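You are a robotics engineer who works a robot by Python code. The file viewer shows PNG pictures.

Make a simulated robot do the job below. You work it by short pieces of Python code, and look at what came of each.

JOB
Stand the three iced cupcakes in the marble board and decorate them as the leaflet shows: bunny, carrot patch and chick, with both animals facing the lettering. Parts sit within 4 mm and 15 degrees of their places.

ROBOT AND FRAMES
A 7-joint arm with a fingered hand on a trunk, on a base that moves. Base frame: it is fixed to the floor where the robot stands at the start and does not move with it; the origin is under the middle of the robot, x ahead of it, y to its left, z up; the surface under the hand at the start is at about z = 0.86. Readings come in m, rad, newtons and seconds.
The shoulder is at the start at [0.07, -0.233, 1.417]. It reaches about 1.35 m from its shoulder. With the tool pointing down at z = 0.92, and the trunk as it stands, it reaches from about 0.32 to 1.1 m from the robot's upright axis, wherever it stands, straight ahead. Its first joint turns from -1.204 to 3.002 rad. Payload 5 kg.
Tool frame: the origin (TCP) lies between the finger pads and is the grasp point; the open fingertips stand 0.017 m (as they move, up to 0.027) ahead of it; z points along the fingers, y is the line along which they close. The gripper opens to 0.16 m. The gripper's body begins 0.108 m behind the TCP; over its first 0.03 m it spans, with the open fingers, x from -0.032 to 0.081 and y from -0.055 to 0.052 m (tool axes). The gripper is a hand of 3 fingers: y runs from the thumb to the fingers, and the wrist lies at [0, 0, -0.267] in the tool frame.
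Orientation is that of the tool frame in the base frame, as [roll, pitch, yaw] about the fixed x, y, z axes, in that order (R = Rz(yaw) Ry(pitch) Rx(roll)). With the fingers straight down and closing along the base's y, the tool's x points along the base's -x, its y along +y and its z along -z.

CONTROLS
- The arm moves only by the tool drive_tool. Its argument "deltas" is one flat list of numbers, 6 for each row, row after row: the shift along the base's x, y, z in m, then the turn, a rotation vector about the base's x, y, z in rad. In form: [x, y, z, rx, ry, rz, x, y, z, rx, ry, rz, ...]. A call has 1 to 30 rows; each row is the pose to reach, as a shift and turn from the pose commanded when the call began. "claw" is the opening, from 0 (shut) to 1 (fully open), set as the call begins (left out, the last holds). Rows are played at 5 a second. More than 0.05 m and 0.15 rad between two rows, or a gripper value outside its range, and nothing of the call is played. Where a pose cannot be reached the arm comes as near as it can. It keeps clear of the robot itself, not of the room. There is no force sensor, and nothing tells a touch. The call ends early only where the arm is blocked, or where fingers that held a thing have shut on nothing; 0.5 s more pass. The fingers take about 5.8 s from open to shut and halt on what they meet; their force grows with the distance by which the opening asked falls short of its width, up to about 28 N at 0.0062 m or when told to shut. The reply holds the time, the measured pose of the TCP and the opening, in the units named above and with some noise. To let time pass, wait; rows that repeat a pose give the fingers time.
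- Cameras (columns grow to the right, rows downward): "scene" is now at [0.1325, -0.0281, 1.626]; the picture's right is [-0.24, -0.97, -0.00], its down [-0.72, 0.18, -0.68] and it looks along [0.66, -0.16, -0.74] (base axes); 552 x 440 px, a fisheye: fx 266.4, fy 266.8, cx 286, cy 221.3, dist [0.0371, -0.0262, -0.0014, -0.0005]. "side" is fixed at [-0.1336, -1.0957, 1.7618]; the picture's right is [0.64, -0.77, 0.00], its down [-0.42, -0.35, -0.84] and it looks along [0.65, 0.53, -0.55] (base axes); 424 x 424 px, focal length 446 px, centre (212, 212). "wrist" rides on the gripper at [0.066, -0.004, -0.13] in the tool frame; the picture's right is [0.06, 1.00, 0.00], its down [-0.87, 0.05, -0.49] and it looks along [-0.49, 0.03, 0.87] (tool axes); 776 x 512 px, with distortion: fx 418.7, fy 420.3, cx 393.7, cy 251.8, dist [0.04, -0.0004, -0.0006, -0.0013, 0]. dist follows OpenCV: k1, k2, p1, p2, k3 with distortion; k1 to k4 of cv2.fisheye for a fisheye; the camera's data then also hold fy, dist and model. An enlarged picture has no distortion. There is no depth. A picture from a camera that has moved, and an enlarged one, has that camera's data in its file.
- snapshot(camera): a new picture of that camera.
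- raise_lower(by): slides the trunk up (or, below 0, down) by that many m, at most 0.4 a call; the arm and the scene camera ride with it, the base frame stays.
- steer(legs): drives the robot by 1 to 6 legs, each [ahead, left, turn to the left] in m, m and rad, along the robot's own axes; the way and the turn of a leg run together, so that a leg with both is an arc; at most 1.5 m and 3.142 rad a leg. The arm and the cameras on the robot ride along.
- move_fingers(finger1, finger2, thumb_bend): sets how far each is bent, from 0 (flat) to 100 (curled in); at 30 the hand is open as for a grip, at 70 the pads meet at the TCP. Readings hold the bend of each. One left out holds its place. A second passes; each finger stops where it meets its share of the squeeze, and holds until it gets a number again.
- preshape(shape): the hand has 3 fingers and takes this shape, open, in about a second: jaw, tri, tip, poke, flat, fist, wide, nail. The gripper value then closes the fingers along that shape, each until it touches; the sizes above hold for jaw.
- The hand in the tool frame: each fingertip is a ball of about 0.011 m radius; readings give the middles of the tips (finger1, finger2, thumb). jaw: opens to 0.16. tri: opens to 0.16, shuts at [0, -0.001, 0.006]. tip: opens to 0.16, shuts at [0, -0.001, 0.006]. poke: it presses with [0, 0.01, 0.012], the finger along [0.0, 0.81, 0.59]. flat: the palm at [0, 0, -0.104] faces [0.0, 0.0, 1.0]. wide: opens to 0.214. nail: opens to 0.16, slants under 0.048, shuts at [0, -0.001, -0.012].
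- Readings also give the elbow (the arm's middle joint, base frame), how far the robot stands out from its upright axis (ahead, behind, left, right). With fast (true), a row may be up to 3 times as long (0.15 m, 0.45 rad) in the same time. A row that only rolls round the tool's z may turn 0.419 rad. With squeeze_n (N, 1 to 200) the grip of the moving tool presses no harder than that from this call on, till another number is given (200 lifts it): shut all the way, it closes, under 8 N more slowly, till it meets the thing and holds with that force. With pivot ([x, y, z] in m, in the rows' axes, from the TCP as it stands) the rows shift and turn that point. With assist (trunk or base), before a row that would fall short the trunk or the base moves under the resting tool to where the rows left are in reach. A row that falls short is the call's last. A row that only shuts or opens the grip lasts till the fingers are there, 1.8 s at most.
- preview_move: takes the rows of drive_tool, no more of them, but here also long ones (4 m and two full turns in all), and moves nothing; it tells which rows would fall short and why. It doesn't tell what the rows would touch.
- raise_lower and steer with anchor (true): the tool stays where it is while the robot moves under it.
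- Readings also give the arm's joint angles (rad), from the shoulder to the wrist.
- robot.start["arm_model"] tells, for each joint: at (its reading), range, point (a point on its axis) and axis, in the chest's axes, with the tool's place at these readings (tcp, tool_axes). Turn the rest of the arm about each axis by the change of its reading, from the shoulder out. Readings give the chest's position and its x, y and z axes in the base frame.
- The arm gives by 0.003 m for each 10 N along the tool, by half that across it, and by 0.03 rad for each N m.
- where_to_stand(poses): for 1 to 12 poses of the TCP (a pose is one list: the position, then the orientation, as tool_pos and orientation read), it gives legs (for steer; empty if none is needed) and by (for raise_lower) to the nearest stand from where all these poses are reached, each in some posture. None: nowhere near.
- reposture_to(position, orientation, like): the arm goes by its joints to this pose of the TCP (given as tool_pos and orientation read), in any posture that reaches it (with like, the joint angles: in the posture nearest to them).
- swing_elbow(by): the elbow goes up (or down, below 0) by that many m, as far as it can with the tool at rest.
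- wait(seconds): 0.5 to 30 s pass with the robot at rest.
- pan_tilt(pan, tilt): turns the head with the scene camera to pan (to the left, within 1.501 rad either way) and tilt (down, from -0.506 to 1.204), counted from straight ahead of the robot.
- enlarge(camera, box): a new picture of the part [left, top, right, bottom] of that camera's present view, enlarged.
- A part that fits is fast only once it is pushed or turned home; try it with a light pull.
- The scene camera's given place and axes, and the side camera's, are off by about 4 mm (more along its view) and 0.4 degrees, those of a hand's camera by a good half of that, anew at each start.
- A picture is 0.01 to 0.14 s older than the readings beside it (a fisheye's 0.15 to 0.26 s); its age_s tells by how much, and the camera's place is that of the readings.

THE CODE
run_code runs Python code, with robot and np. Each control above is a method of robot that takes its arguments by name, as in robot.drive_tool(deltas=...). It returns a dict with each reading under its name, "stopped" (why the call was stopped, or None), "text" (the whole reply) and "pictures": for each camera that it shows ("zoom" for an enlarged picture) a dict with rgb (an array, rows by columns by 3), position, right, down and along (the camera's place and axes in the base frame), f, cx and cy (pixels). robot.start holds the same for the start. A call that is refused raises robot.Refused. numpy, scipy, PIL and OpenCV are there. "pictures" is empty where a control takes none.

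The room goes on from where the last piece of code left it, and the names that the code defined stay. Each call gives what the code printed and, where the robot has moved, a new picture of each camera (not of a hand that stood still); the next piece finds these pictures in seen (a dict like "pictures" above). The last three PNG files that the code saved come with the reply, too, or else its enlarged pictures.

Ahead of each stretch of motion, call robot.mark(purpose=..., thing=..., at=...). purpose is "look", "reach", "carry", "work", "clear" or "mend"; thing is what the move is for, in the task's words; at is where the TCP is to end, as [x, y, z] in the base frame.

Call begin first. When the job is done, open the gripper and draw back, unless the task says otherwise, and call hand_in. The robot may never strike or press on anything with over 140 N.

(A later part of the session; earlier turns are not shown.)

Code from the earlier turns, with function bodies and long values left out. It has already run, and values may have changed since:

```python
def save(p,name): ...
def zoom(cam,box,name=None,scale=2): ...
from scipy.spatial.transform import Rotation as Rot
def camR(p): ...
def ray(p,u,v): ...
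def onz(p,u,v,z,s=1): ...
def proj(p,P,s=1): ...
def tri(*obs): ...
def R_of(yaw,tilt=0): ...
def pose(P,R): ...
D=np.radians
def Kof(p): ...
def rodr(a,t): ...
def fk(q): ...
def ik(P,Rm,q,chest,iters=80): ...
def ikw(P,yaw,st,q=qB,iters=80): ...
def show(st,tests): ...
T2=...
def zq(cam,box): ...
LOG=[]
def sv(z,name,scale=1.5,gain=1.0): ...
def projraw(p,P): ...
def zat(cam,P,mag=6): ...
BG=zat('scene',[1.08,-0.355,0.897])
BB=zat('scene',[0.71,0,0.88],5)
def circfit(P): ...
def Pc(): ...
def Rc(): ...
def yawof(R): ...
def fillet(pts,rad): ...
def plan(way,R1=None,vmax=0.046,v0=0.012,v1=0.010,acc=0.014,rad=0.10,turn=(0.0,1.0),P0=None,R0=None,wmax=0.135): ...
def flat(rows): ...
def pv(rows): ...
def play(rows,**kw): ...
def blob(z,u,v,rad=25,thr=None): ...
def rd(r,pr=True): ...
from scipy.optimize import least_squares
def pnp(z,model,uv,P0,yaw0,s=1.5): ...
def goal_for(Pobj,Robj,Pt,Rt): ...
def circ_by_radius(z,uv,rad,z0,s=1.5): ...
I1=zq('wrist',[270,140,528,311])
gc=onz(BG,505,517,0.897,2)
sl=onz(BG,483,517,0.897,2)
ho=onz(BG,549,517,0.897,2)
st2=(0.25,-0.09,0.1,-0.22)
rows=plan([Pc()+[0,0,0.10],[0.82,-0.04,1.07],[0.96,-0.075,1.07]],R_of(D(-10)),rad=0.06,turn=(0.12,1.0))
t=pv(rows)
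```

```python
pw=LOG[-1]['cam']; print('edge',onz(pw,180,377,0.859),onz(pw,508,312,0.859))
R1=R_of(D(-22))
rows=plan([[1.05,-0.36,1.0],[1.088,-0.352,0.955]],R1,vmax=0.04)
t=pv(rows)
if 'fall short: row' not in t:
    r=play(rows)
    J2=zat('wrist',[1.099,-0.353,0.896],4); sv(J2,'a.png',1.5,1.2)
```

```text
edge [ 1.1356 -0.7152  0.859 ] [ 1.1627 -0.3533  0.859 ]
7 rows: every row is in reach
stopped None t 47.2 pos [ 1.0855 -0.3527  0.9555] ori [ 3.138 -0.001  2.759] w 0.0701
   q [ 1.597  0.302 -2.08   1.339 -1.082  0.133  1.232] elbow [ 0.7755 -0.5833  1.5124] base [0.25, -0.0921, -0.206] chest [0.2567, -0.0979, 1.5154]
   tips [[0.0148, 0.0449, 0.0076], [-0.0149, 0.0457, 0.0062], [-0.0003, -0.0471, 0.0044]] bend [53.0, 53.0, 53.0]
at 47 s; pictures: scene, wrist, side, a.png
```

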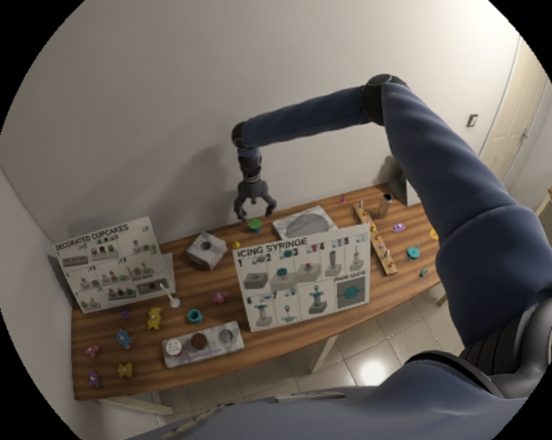

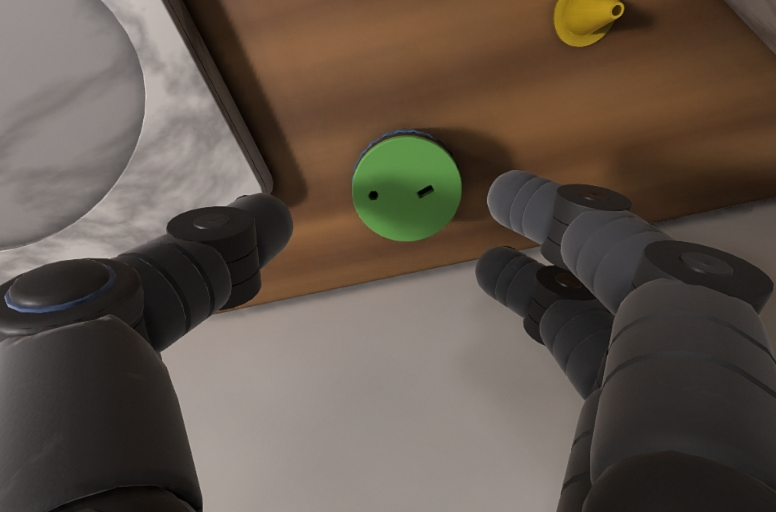

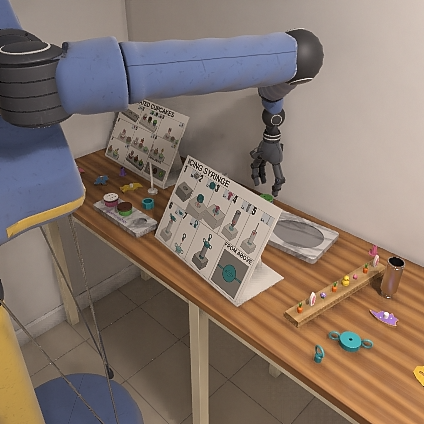

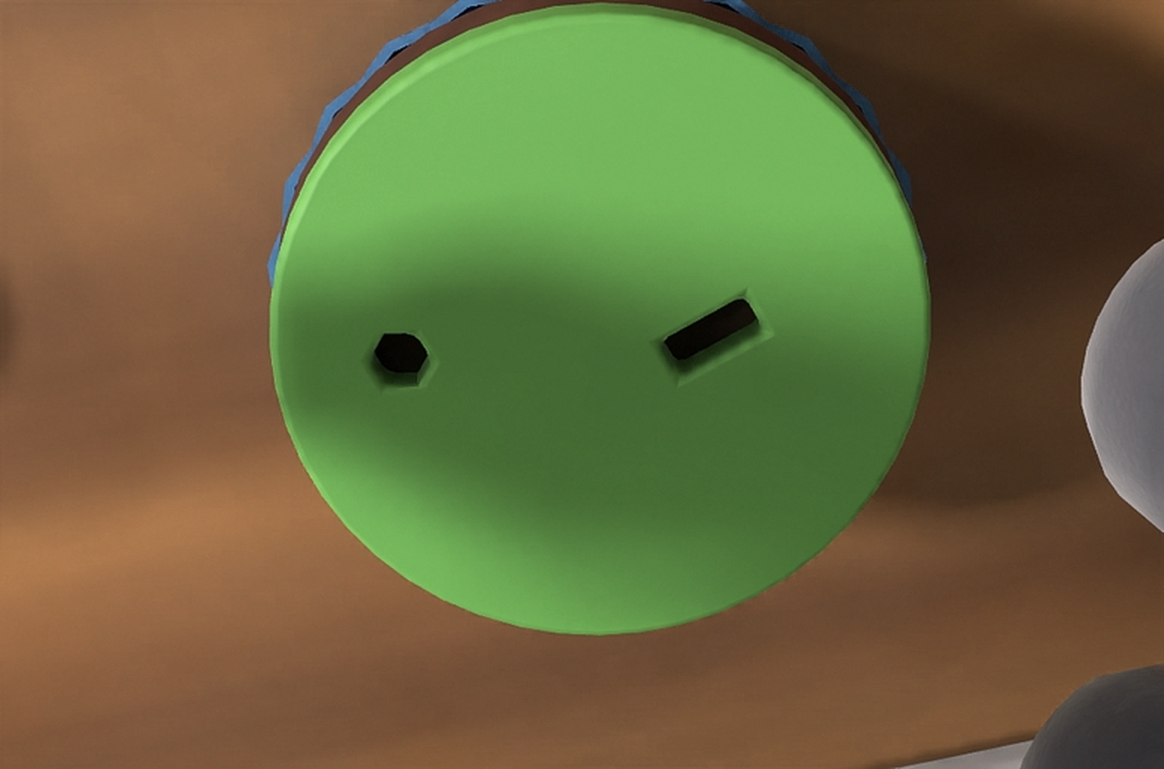

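```python
ck,e=circ_by_radius(J2,[(270,325),(931,325),(600,635),(345,521),(460,605),(745,602),(860,516)],0.02645,0.895); print(ck,e)
zt_=ck[2]+0.001
sl=np.array([onz(J2,u,v,zt_,1.5) for u,v in [(650,338),(746,289),(773,336),(678,385)]]); ho=onz(J2,401,360,zt_,1.5)
d=(sl[1]+sl[2]-sl[0]-sl[3]); gy=np.degrees(np.arctan2(-d[0],d[1])); d2=sl.mean(0)-ho; print('slot yaw',gy,'slot-hole',np.degrees(np.arctan2(-d2[0],d2[1])))
Rg=Rot.from_euler('z',D(gy)); print(Rg.inv().apply(sl.mean(0)-ck),Rg.inv().apply(ho-ck))
pw=LOG[-1]['cam']; print('edge',onz(pw,230,310,0.859),onz(pw,470,260,0.859),'tray',onz(pw,262,192,0.879))
R1=R_of(D(-22))
G=np.array([ck[0],ck[1],zt_-0.0005])+R1.apply([0.003,-0.0012,0]); print(G)
r=play(plan([G+[0,0,0.03],G],R1,vmax=0.025,v1=0.006,rad=0.015))
J4=zq('wrist',[270,140,528,311]); sv(J4,'a.png',1.5,1.2)
```

```text
[ 1.0959 -0.3504  0.8966] 0.00013048957185292018
slot yaw 10.911959702450833 slot-hole -13.712027380071302
[0.0035 0.008  0.001 ] [-0.0069 -0.0146  0.001 ]
edge [ 1.1532 -0.4912  0.859 ] [ 1.1657 -0.3294  0.859 ] tray [ 1.0789 -0.424   0.879 ]
[ 1.0927 -0.3504  0.8971]
stopped None t 49.0 pos [ 1.0951 -0.3523  0.8973] ori [3.141 0.001 2.761] w 0.0701
   q [ 1.525  0.264 -2.108  1.243 -1.031  0.12   1.197] elbow [ 0.7806 -0.5606  1.4727] base [0.25, -0.0921, -0.206] chest [0.2567, -0.0977, 1.5158]
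   tips [[0.0148, 0.0449, 0.0076], [-0.0149, 0.0457, 0.0062], [-0.0003, -0.0471, 0.0044]] bend [53.0, 53.0, 53.0]
at 49 s; pictures: scene, wrist, side, a.png
```

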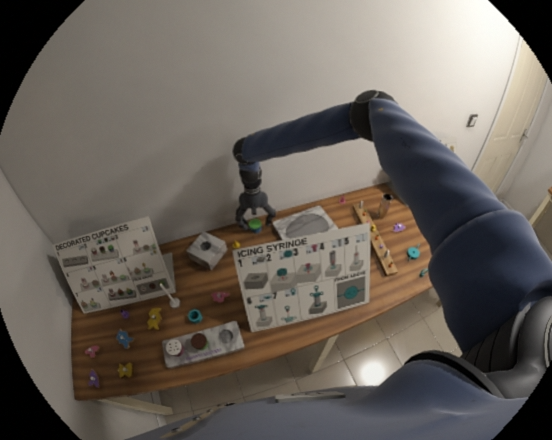

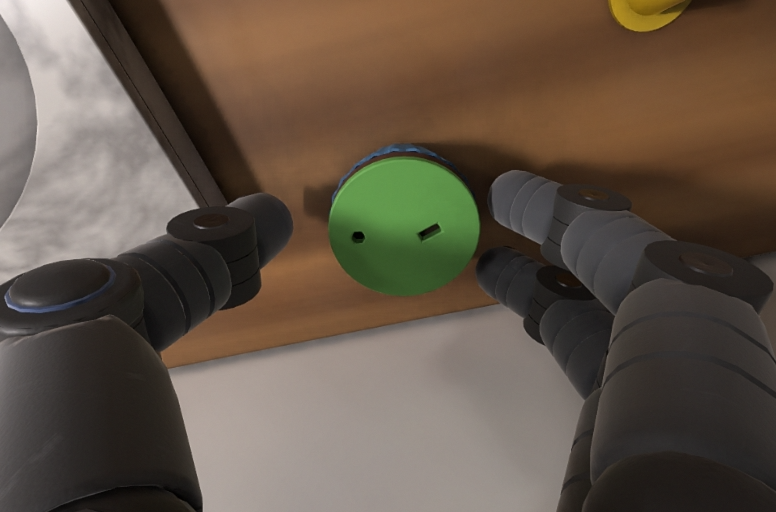

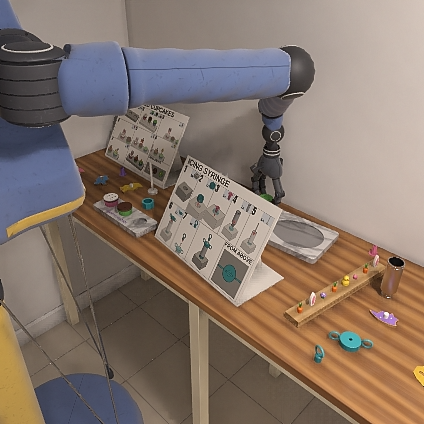

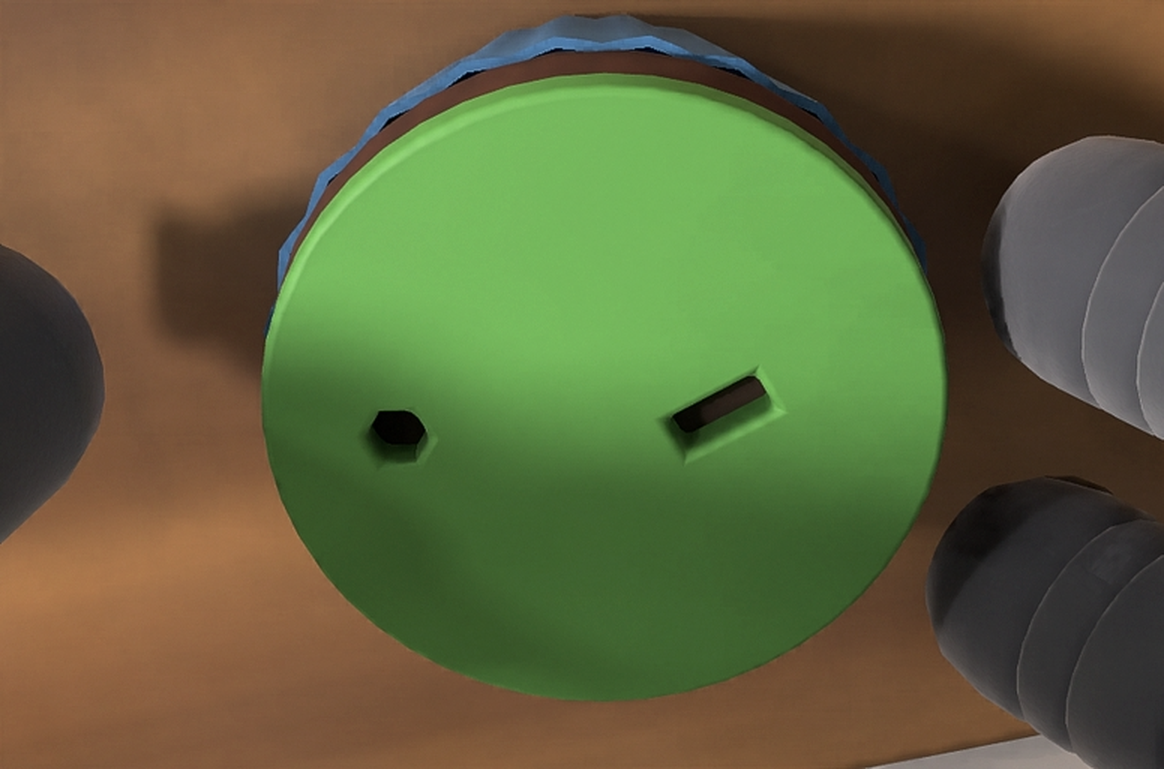

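```python
def incam(z,P): return np.linalg.solve(camR(z),np.array(P)-np.array(z['position']))
def fromcam(z,c): return np.array(z['position'])+camR(z)@np.array(c)
good,e=circ_by_radius(I1,[(216,420),(902,420),(555,729),(262,582),(362,675),(760,668),(858,570)],0.02645,0.905); gcam=incam(I1,good); print(gcam,e)
ck,e=circ_by_radius(J4,[(262,390),(947,390),(600,700),(313,560),(420,655),(790,650),(895,555)],0.02645,0.895); print(incam(J4,ck),e)
d=ck-fromcam(J4,gcam); print(d); d[2]=0
r=play([np.r_[d*0.6,0,0,0],np.r_[d,0,0,0],np.r_[d,0,0,0],np.r_[d,0,0,0],np.r_[d,0,0,0],np.r_[d,0,0,0]],claw=0.0,squeeze_n=9)
J5=zq('wrist',[270,140,528,311]); sv(J5,'a.png',1.5,1.2)
```

```text
[ 0.     -0.004   0.1467] 0.00013106700309238606
[ 0.0036 -0.0063  0.1468] 8.526601603068423e-05
[-0.0007  0.004  -0.0012]
stopped None t 50.7 pos [ 1.093  -0.3485  0.8968] ori [3.141 0.    2.761] w 0.0461
   q [ 1.524  0.26  -2.105  1.246 -1.033  0.117  1.203] elbow [ 0.7818 -0.5604  1.4738] base [0.25, -0.0921, -0.206] chest [0.2567, -0.0978, 1.5158]
   tips [[0.0148, 0.0341, 0.0061], [-0.0153, 0.031, 0.0056], [-0.0002, -0.0355, 0.0052]] bend [59.0, 60.0, 57.0]
at 51 s; pictures: scene, wrist, side, a.png
```

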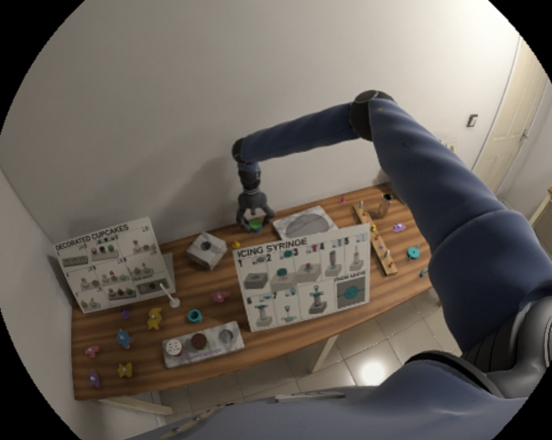

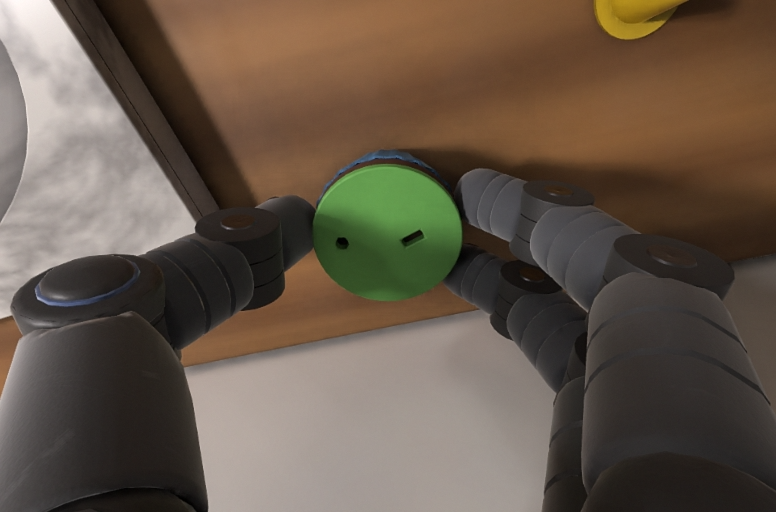

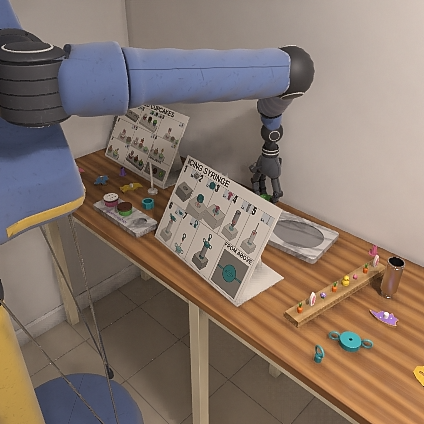

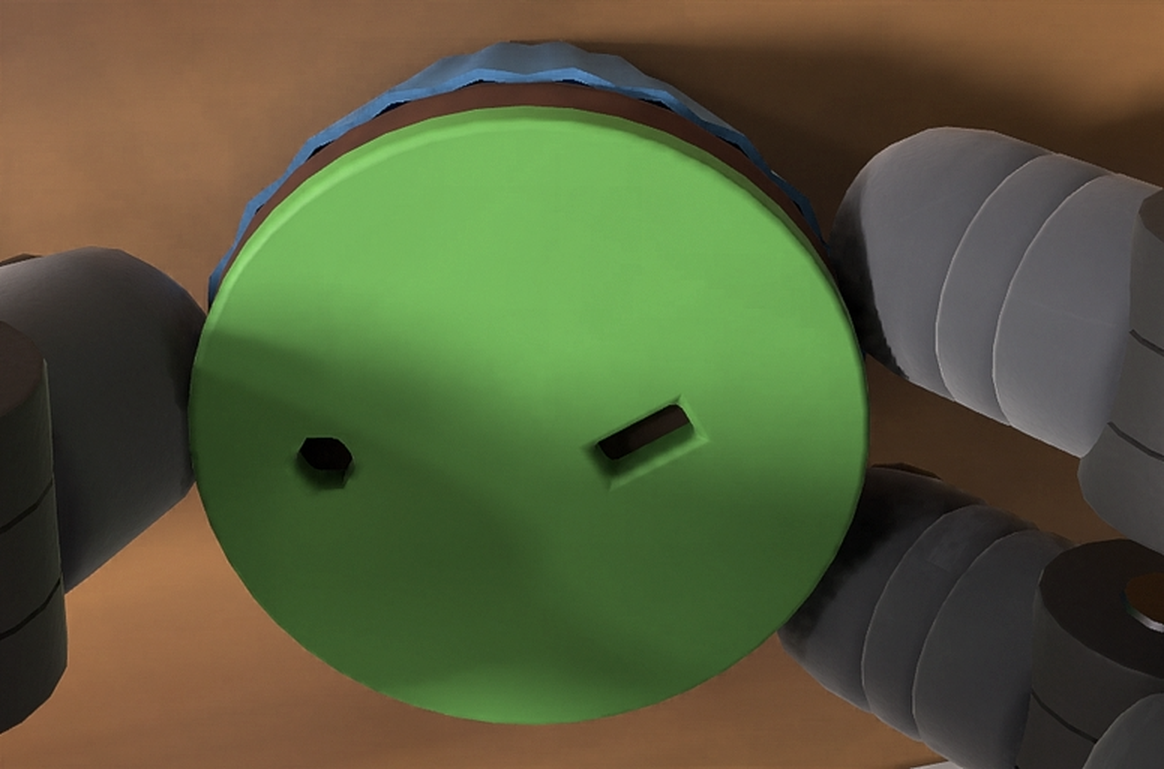

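```python
R1=R_of(D(yawof(Rc())-15.4))
T=np.array([0.6995,-0.0850,0.945])
rows=plan([Pc()+[-0.005,0,0.10],[0.98,-0.075,1.05],[0.74,-0.06,1.04],T+[0,0,0.035],T],R1,rad=0.07,turn=(0.15,0.9),vmax=0.042)
t=pv(rows)
if 'fall short: row' not in t:
    robot.mark(purpose='carry',thing='chick cupcake',at=[T[0],T[1],0.907])
    r=play(rows)
    K2=zq('wrist',[260,120,538,304]); sv(K2,'a.png',1.5,1.2)
    K3=zat('side',[0.70,-0.06,0.91]); sv(K3,'c.png',2,1.3)
```

```text
19 rows: every row is in reach
stopped None t 55.5 pos [ 0.6991 -0.0868  0.9448] ori [-3.137 -0.002  2.493] w 0.0438
   q [ 1.517  0.068 -2.04   2.115 -1.19  -0.284  2.443] elbow [ 0.8173 -0.4612  1.4709] base [0.25, -0.0921, -0.206] chest [0.2546, -0.0972, 1.5161]
   tips [[0.0149, 0.0309, 0.0067], [-0.0141, 0.0313, 0.0073], [-0.0005, -0.0354, 0.0056]] bend [59.0, 60.0, 58.0]
at 56 s; pictures: scene, wrist, side, a.png, c.png
```

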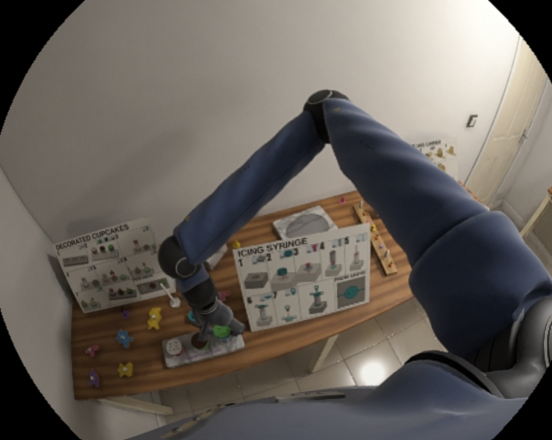

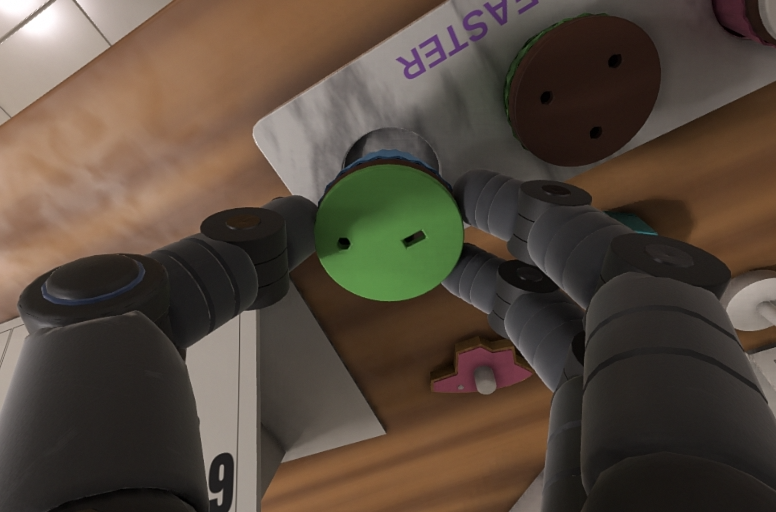

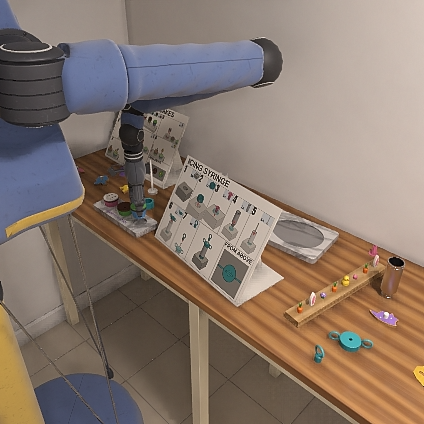

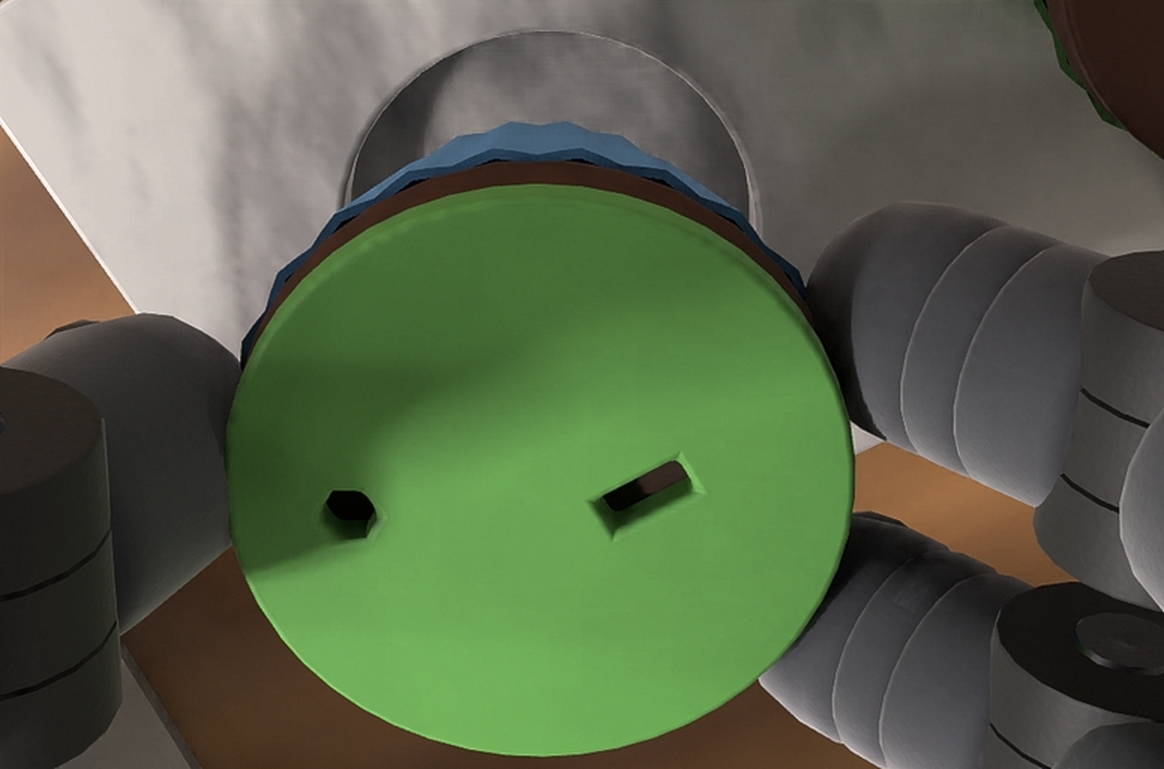

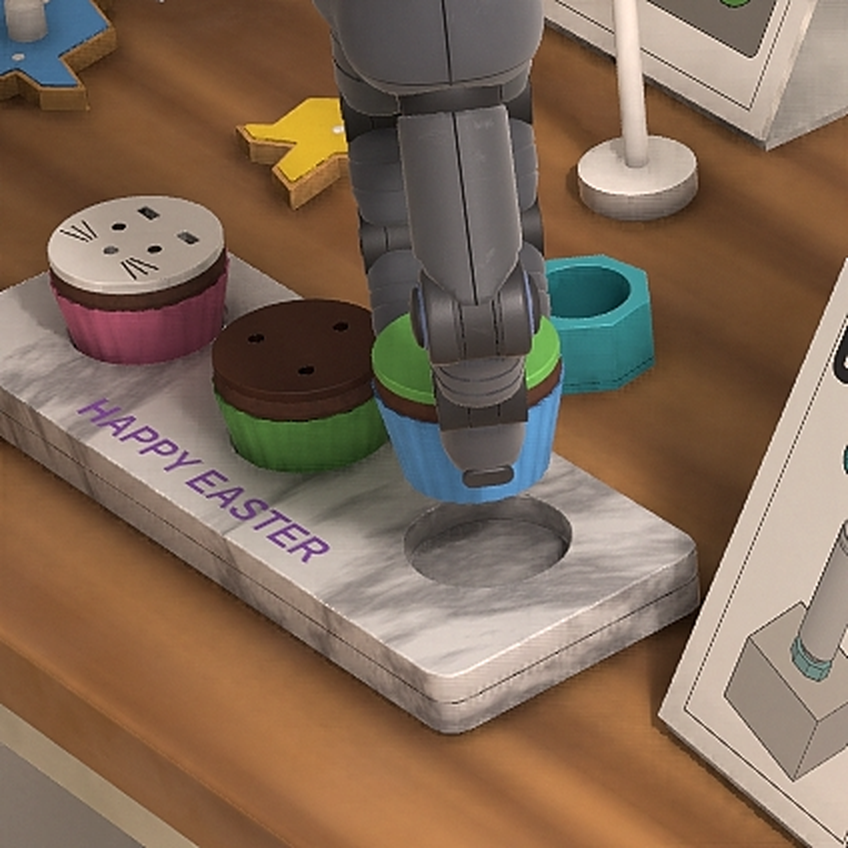

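```python
K4=zq('wrist',[380,0,680,198])
ck,e=circ_by_radius(K2,[(226,470),(854,470),(540,757),(272,620),(372,712),(715,710),(808,622)],0.02645,0.945); print(ck,e)
sl=np.array([onz(K2,u,v,ck[2]+0.001,1.5) for u,v in [(587,499),(682,453),(707,494),(613,540)]]); ho=onz(K2,351,514,ck[2]+0.001,1.5)
d2=sl.mean(0)-ho; gy=np.degrees(np.arctan2(-d2[0],d2[1]))+24.5; print(gy)
hc,e=circ_by_radius(K2,[(343,200),(372,118),(450,52),(545,30),(640,50),(728,122),(761,215)],0.0246,0.88); print(hc,e)
hc2,hr,res=circfit([onz(K2,u,v,0.880,1.5) for u,v in [(343,200),(372,118),(450,52),(545,30),(640,50),(728,122),(761,215)]]); print(hc2,hr)
T,R1=goal_for(ck+[0,0,0.001],Rot.from_euler('z',D(gy)),[hc2[0],hc2[1],0.9070],Rot.from_euler('z',D(-4.5))); print(T,T-Pc())
rows=plan([T+[0,0,0.02],T],R1,vmax=0.012,v0=0.008,v1=0.004,acc=0.004,turn=(0,0.5),rad=0.006)
r=play(rows)
K6=zq('wrist',[260,60,660,324]); sv(K6,'a.png',1.5,1.3)
K3=zat('side',[0.70,-0.06,0.91]); sv(K3,'c.png',2,1.3)
sv(zat('scene',[0.70,-0.06,0.91]),'b.png',1.5,1.5)
```

```text
[ 0.7027 -0.0897  0.9424] 0.00010286417428021638
-5.087453621110065
[ 0.7028 -0.0895  0.8778] 0.00023815031620695246
[ 0.7022 -0.089 ] 0.024321906255400375
[ 0.6986 -0.0862  0.9084] [-0.0005  0.0006 -0.0364]
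stopped None t 56.8 pos [ 0.6987 -0.0842  0.9082] ori [-3.138  0.006  2.5  ] w 0.0438
   q [ 1.464  0.059 -2.075  2.066 -1.171 -0.335  2.398] elbow [ 0.8138 -0.4484  1.4344] base [0.25, -0.0921, -0.206] chest [0.2546, -0.0974, 1.5162]
   tips [[0.0159, 0.032, 0.0068], [-0.0141, 0.0313, 0.0073], [-0.0005, -0.0354, 0.0056]] bend [59.0, 60.0, 58.0]
at 57 s; pictures: scene, wrist, side, a.png, c.png, b.png
```

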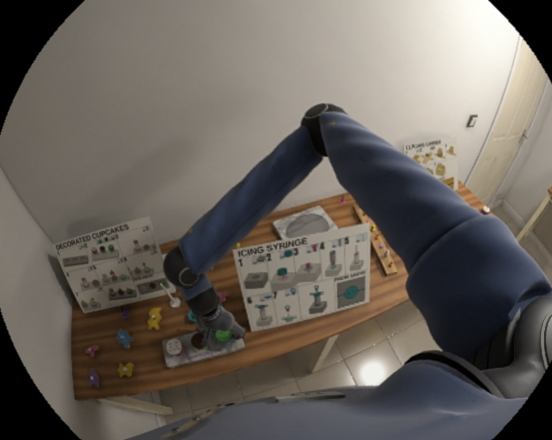

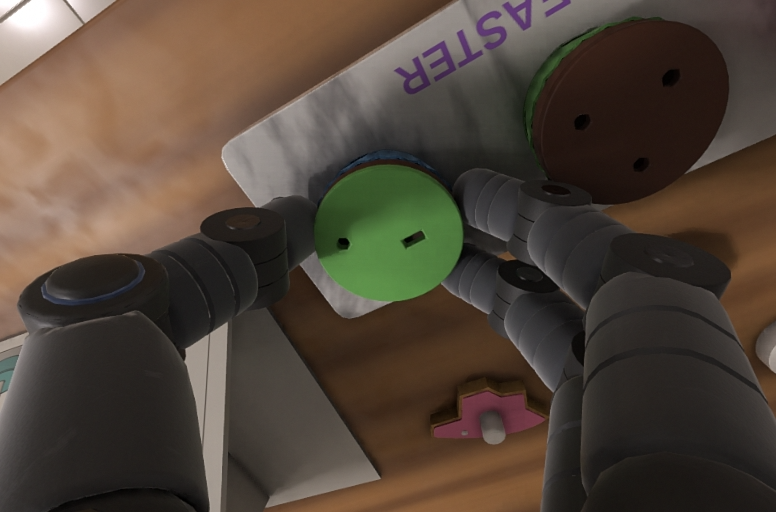

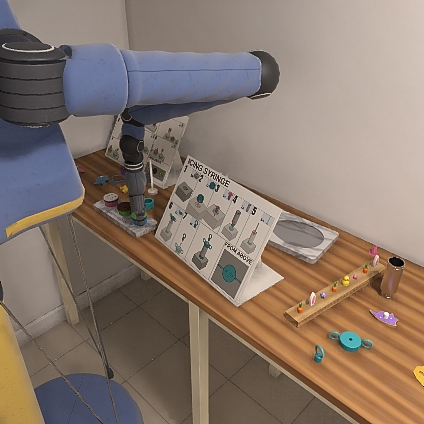

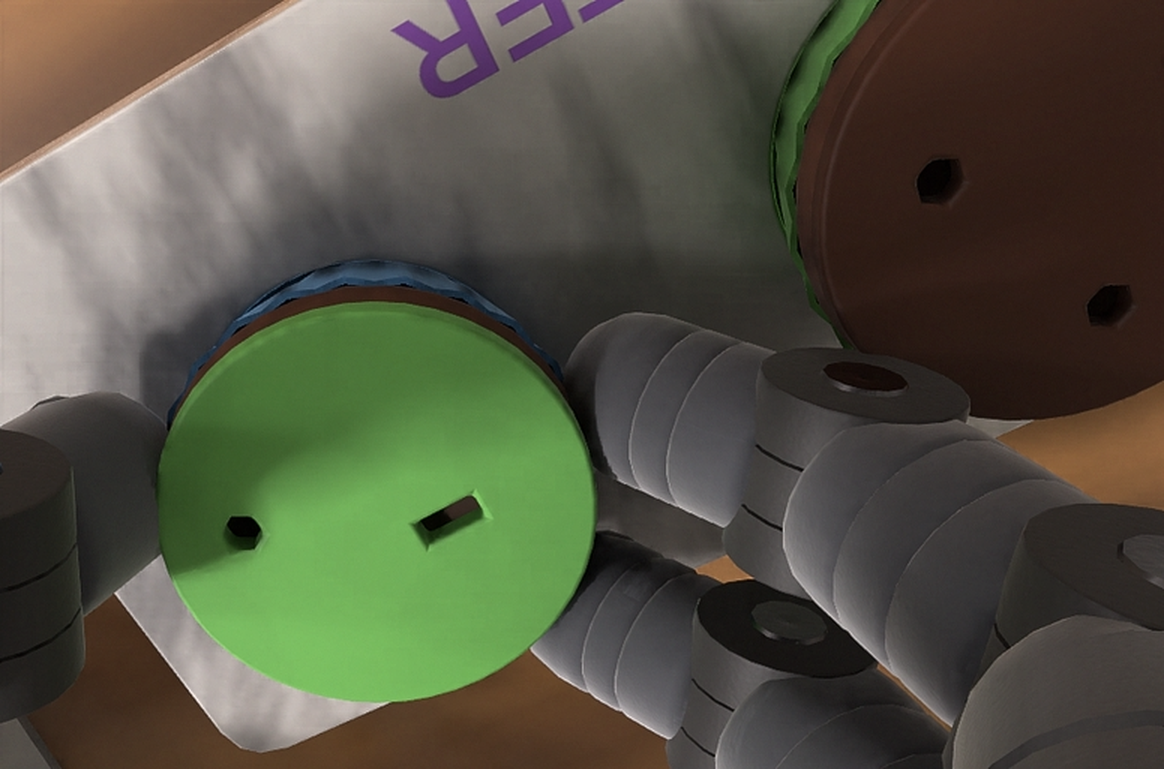

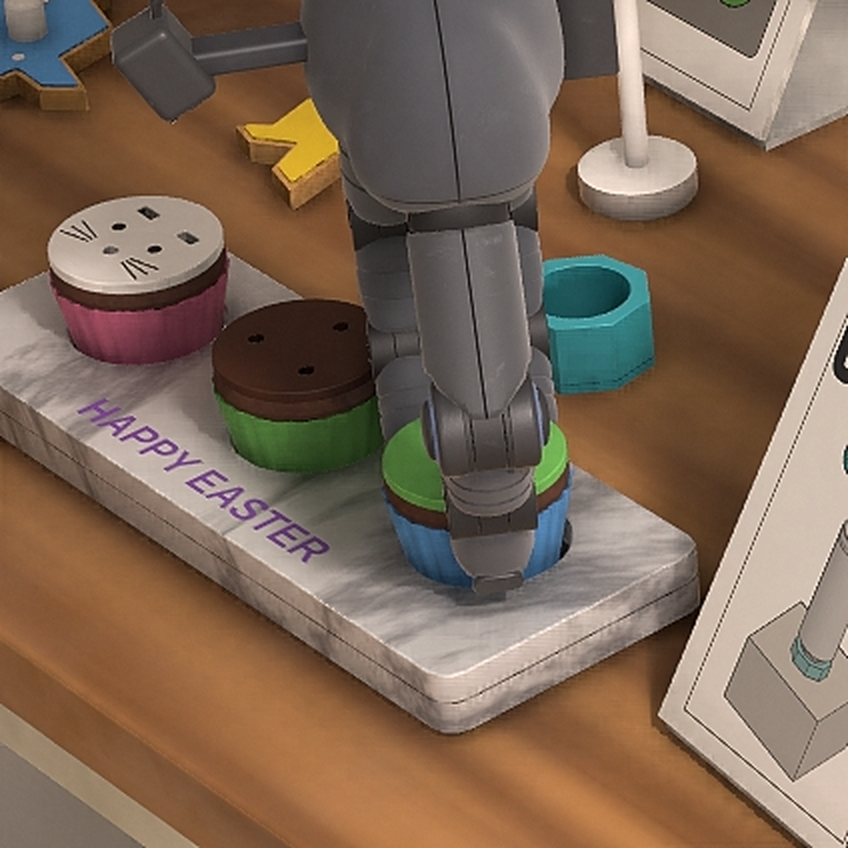

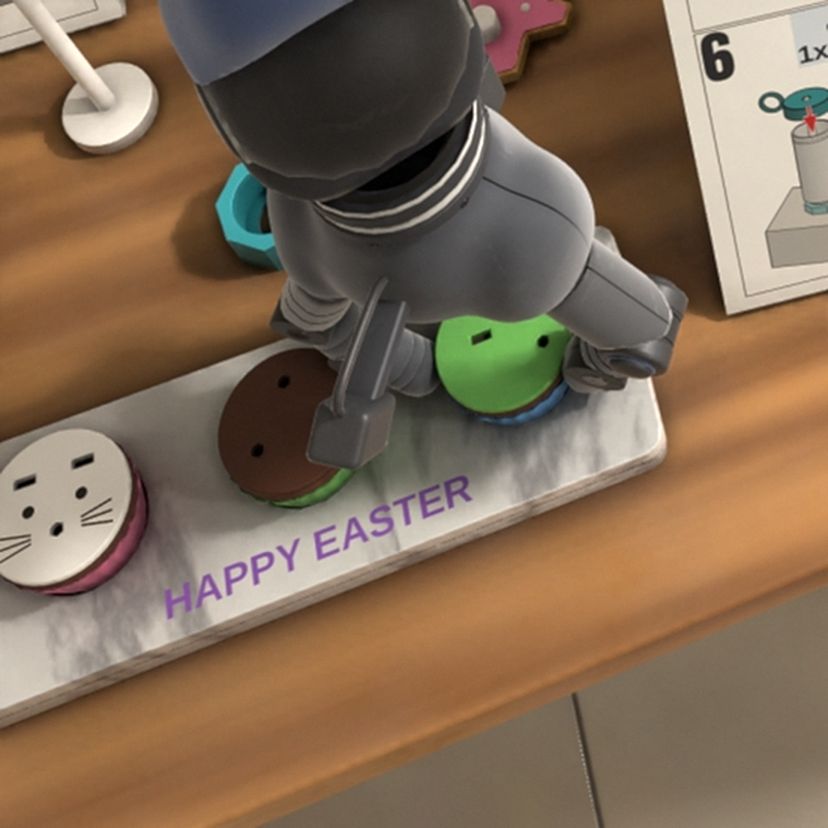

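```python
ck,e=circ_by_radius(K6,[(158,500),(597,505),(385,702),(192,607),(262,671),(500,669),(565,607)],0.02645,0.906); print('green',ck,e)
pw=LOG[-1]['cam']
K7=zq('wrist',[480,0,776,215]); sv(K7,'a.png',1.5,1.5)
hs=np.array([onz(pw,u,v,0.907) for u,v in [(671,77.5),(582,122),(641,165)]]); c=hs.mean(0); rr=np.linalg.norm(hs-c,axis=1).mean(); o=pw['position']; print('choc',c,rr,o+(c-o)*0.01445/rr)
h=[onz(K6,u,v,0.879,1.5) for u,v in [(228,325),(290,276),(375,258),(455,277),(522,325)]]
s=least_squares(lambda x:[np.linalg.norm(p[:2]-x)-0.0245 for p in h],ck[:2]); print('hole',s.x,s.fun)
```

```text
green [ 0.7022 -0.0887  0.9057] 0.0001472747047913288
choc [ 0.7079 -0.0054  0.907 ] 0.014543207368530825 [ 0.7075 -0.0057  0.9078]
hole [ 0.7013 -0.089 ] [ 0.0003  0.     -0.0002 -0.0003  0.0004]
at 57 s; pictures: a.png
```

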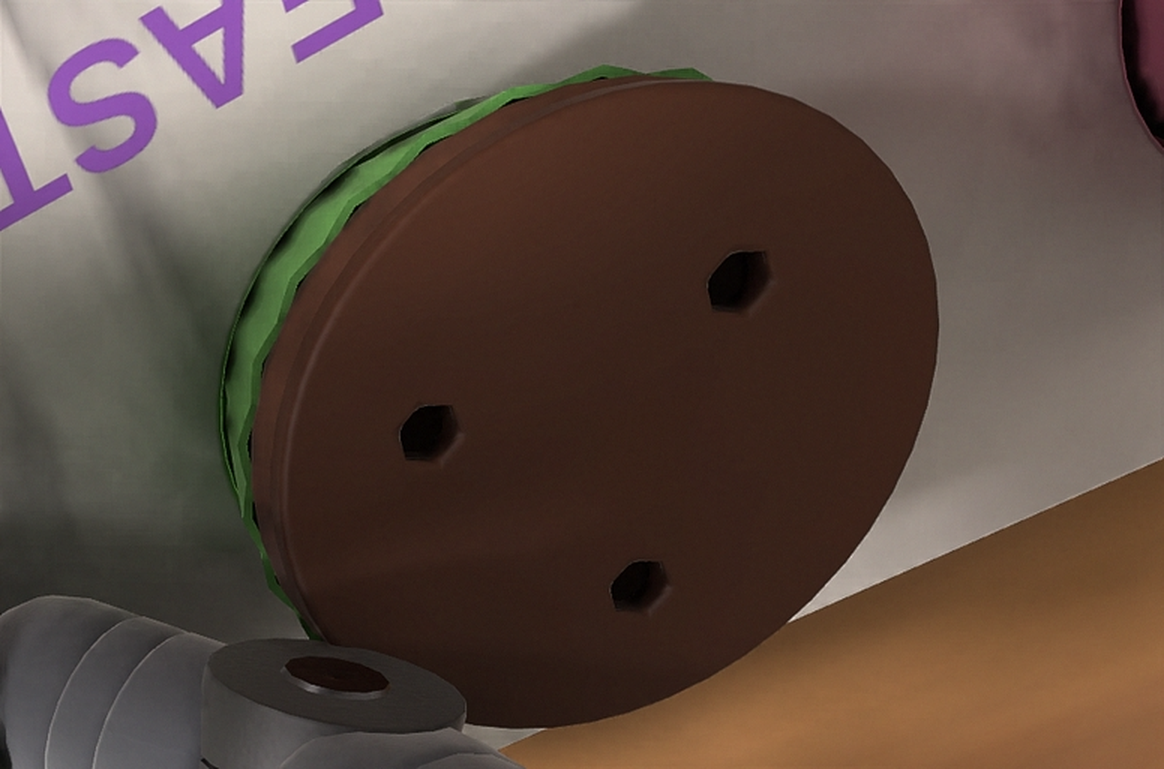

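```python
robot.mark(purpose='clear',thing='chick cupcake',at=[0.71,-0.075,1.08])
r=play(np.zeros((1,6)),claw=0.38)
K8=zq('wrist',[260,120,538,304])
rows=plan([Pc()+[0,0,0.07],[0.705,-0.065,1.08]],R_of(D(10)),turn=(0.25,1.0),rad=0.04,v0=0.008)
pv(rows); r=play(rows)
r=rd(robot.preshape(shape='tip')); print(r['text'])
```

```text
stopped None t 57.9 pos [ 0.6988 -0.084   0.9083] ori [-3.138  0.006  2.5  ] w 0.0598
   q [ 1.464  0.059 -2.075  2.068 -1.171 -0.335  2.398] elbow [ 0.8138 -0.4484  1.4344] base [0.25, -0.0921, -0.206] chest [0.2546, -0.0973, 1.5162]
   tips [[0.0148, 0.0402, 0.007], [-0.0158, 0.0409, 0.0063], [0.0008, -0.0419, 0.0054]] bend [55.0, 55.0, 55.0]
9 rows: every row is in reach
stopped None t 60.2 pos [ 0.7064 -0.0634  1.0804] ori [ 3.139 -0.008 -2.964] w 0.0598
   q [ 1.731  0.045 -1.911  2.21  -1.21  -0.059  1.737] elbow [ 0.8161 -0.4412  1.5964] base [0.25, -0.0921, -0.206] chest [0.2541, -0.0959, 1.5157]
   tips [[0.015, 0.0414, 0.0075], [-0.0158, 0.0409, 0.0063], [0.0008, -0.0419, 0.0054]] bend [55.0, 55.0, 55.0]
stopped None t 61.1 pos [ 0.7062 -0.0637  1.0808] ori [ 3.141 -0.008 -2.964] w 0.16
   q [ 1.733  0.044 -1.909  2.211 -1.211 -0.058  1.74 ] elbow [ 0.8173 -0.4395  1.5943] base [0.25, -0.0921, -0.206] chest [0.2543, -0.096, 1.5156]
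t: 61.1
tool_pos: [0.7062, -0.0637, 1.0808]
orientation: [3.141, -0.008, -2.964]
grip_width: 0.16
shape: tip
bend: [31.0, 31.0, 31.0]
fingertips: [[0.0143, 0.0889, 0.0066], [-0.0146, 0.0884, 0.0071], [0.0, -0.091, 0.0054]]
joint angles: [1.733, 0.044, -1.909, 2.211, -1.211, -0.058, 1.74]
elbow: [0.8173, -0.4395, 1.5943]
trunk travel left (down, up): [-0.907, 0.033]
robot x, y, heading: [0.25, -0.0921, -0.206]
stands out: [0.724, 0.28, 0.28, 0.322]
chest position: [0.2543, -0.096, 1.5156]
chest axes: [[0.9778, -0.2095, -0.0044], [0.2095, 0.9778, 0.0014], [0.004, -0.0023, 1.0]]
head pan, tilt: [-0.237, 0.826]
at 61 s; pictures: scene, wrist, side, 212_zoom.png
```

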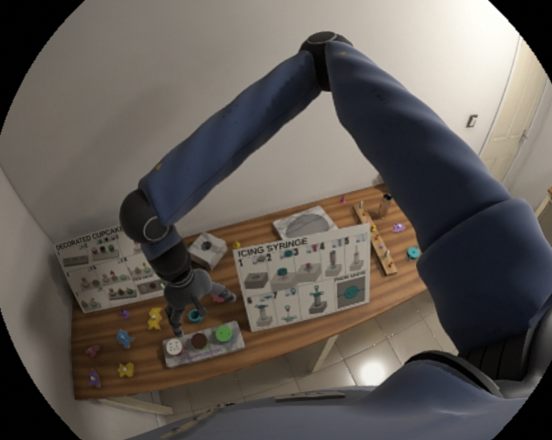

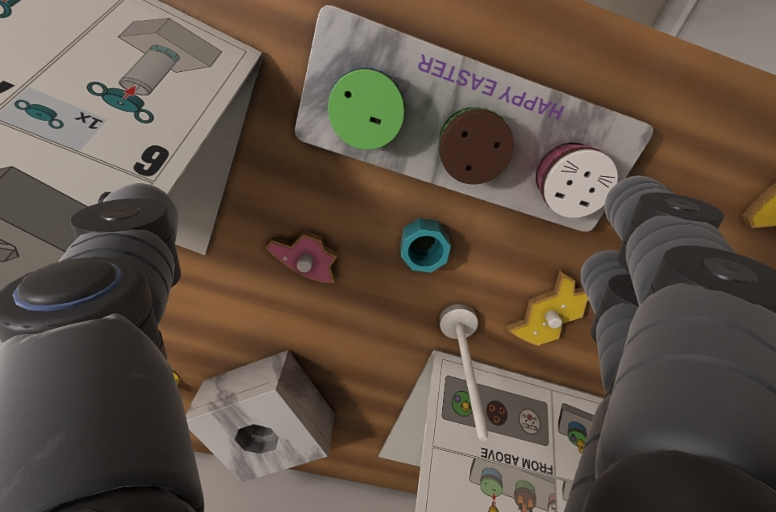

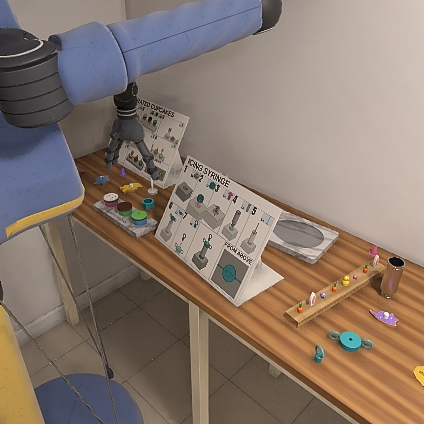

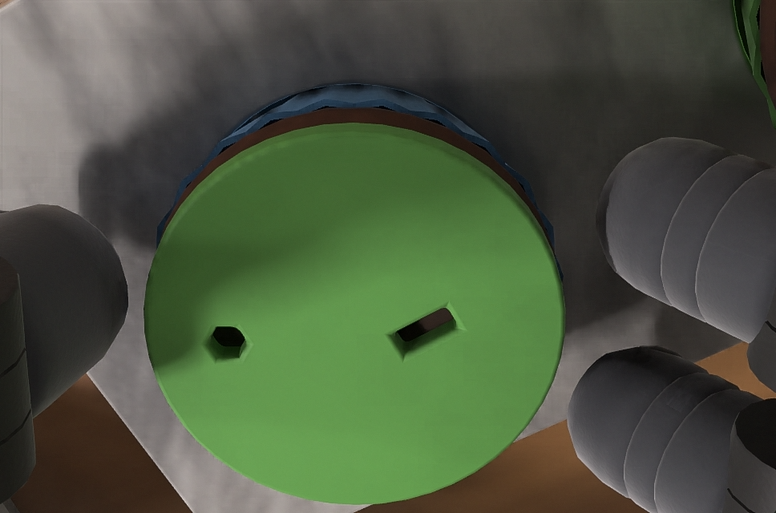

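```python
L1=[zat('wrist',p,5) for p in ([0.714,0.082,0.907],[0.707,-0.003,0.907],[0.70,-0.087,0.907])]
L2=zq('wrist',[400,30,594,158])
L3=zat('scene',[0.707,-0.003,0.9]); L4=zat('side',[0.707,-0.003,0.9])
M1=zat('side',[0.745,-0.75,0.9]); M2=zat('side',[0.92,-0.82,0.92]); M3=zat('scene',[0.87,-0.80,0.9],6)
sv(M1,'a.png',2.5);sv(M2,'b.png',2.5);sv(M3,'c.png',2,1.3)
```

```text
at 61 s; pictures: a.png, b.png, c.png
```

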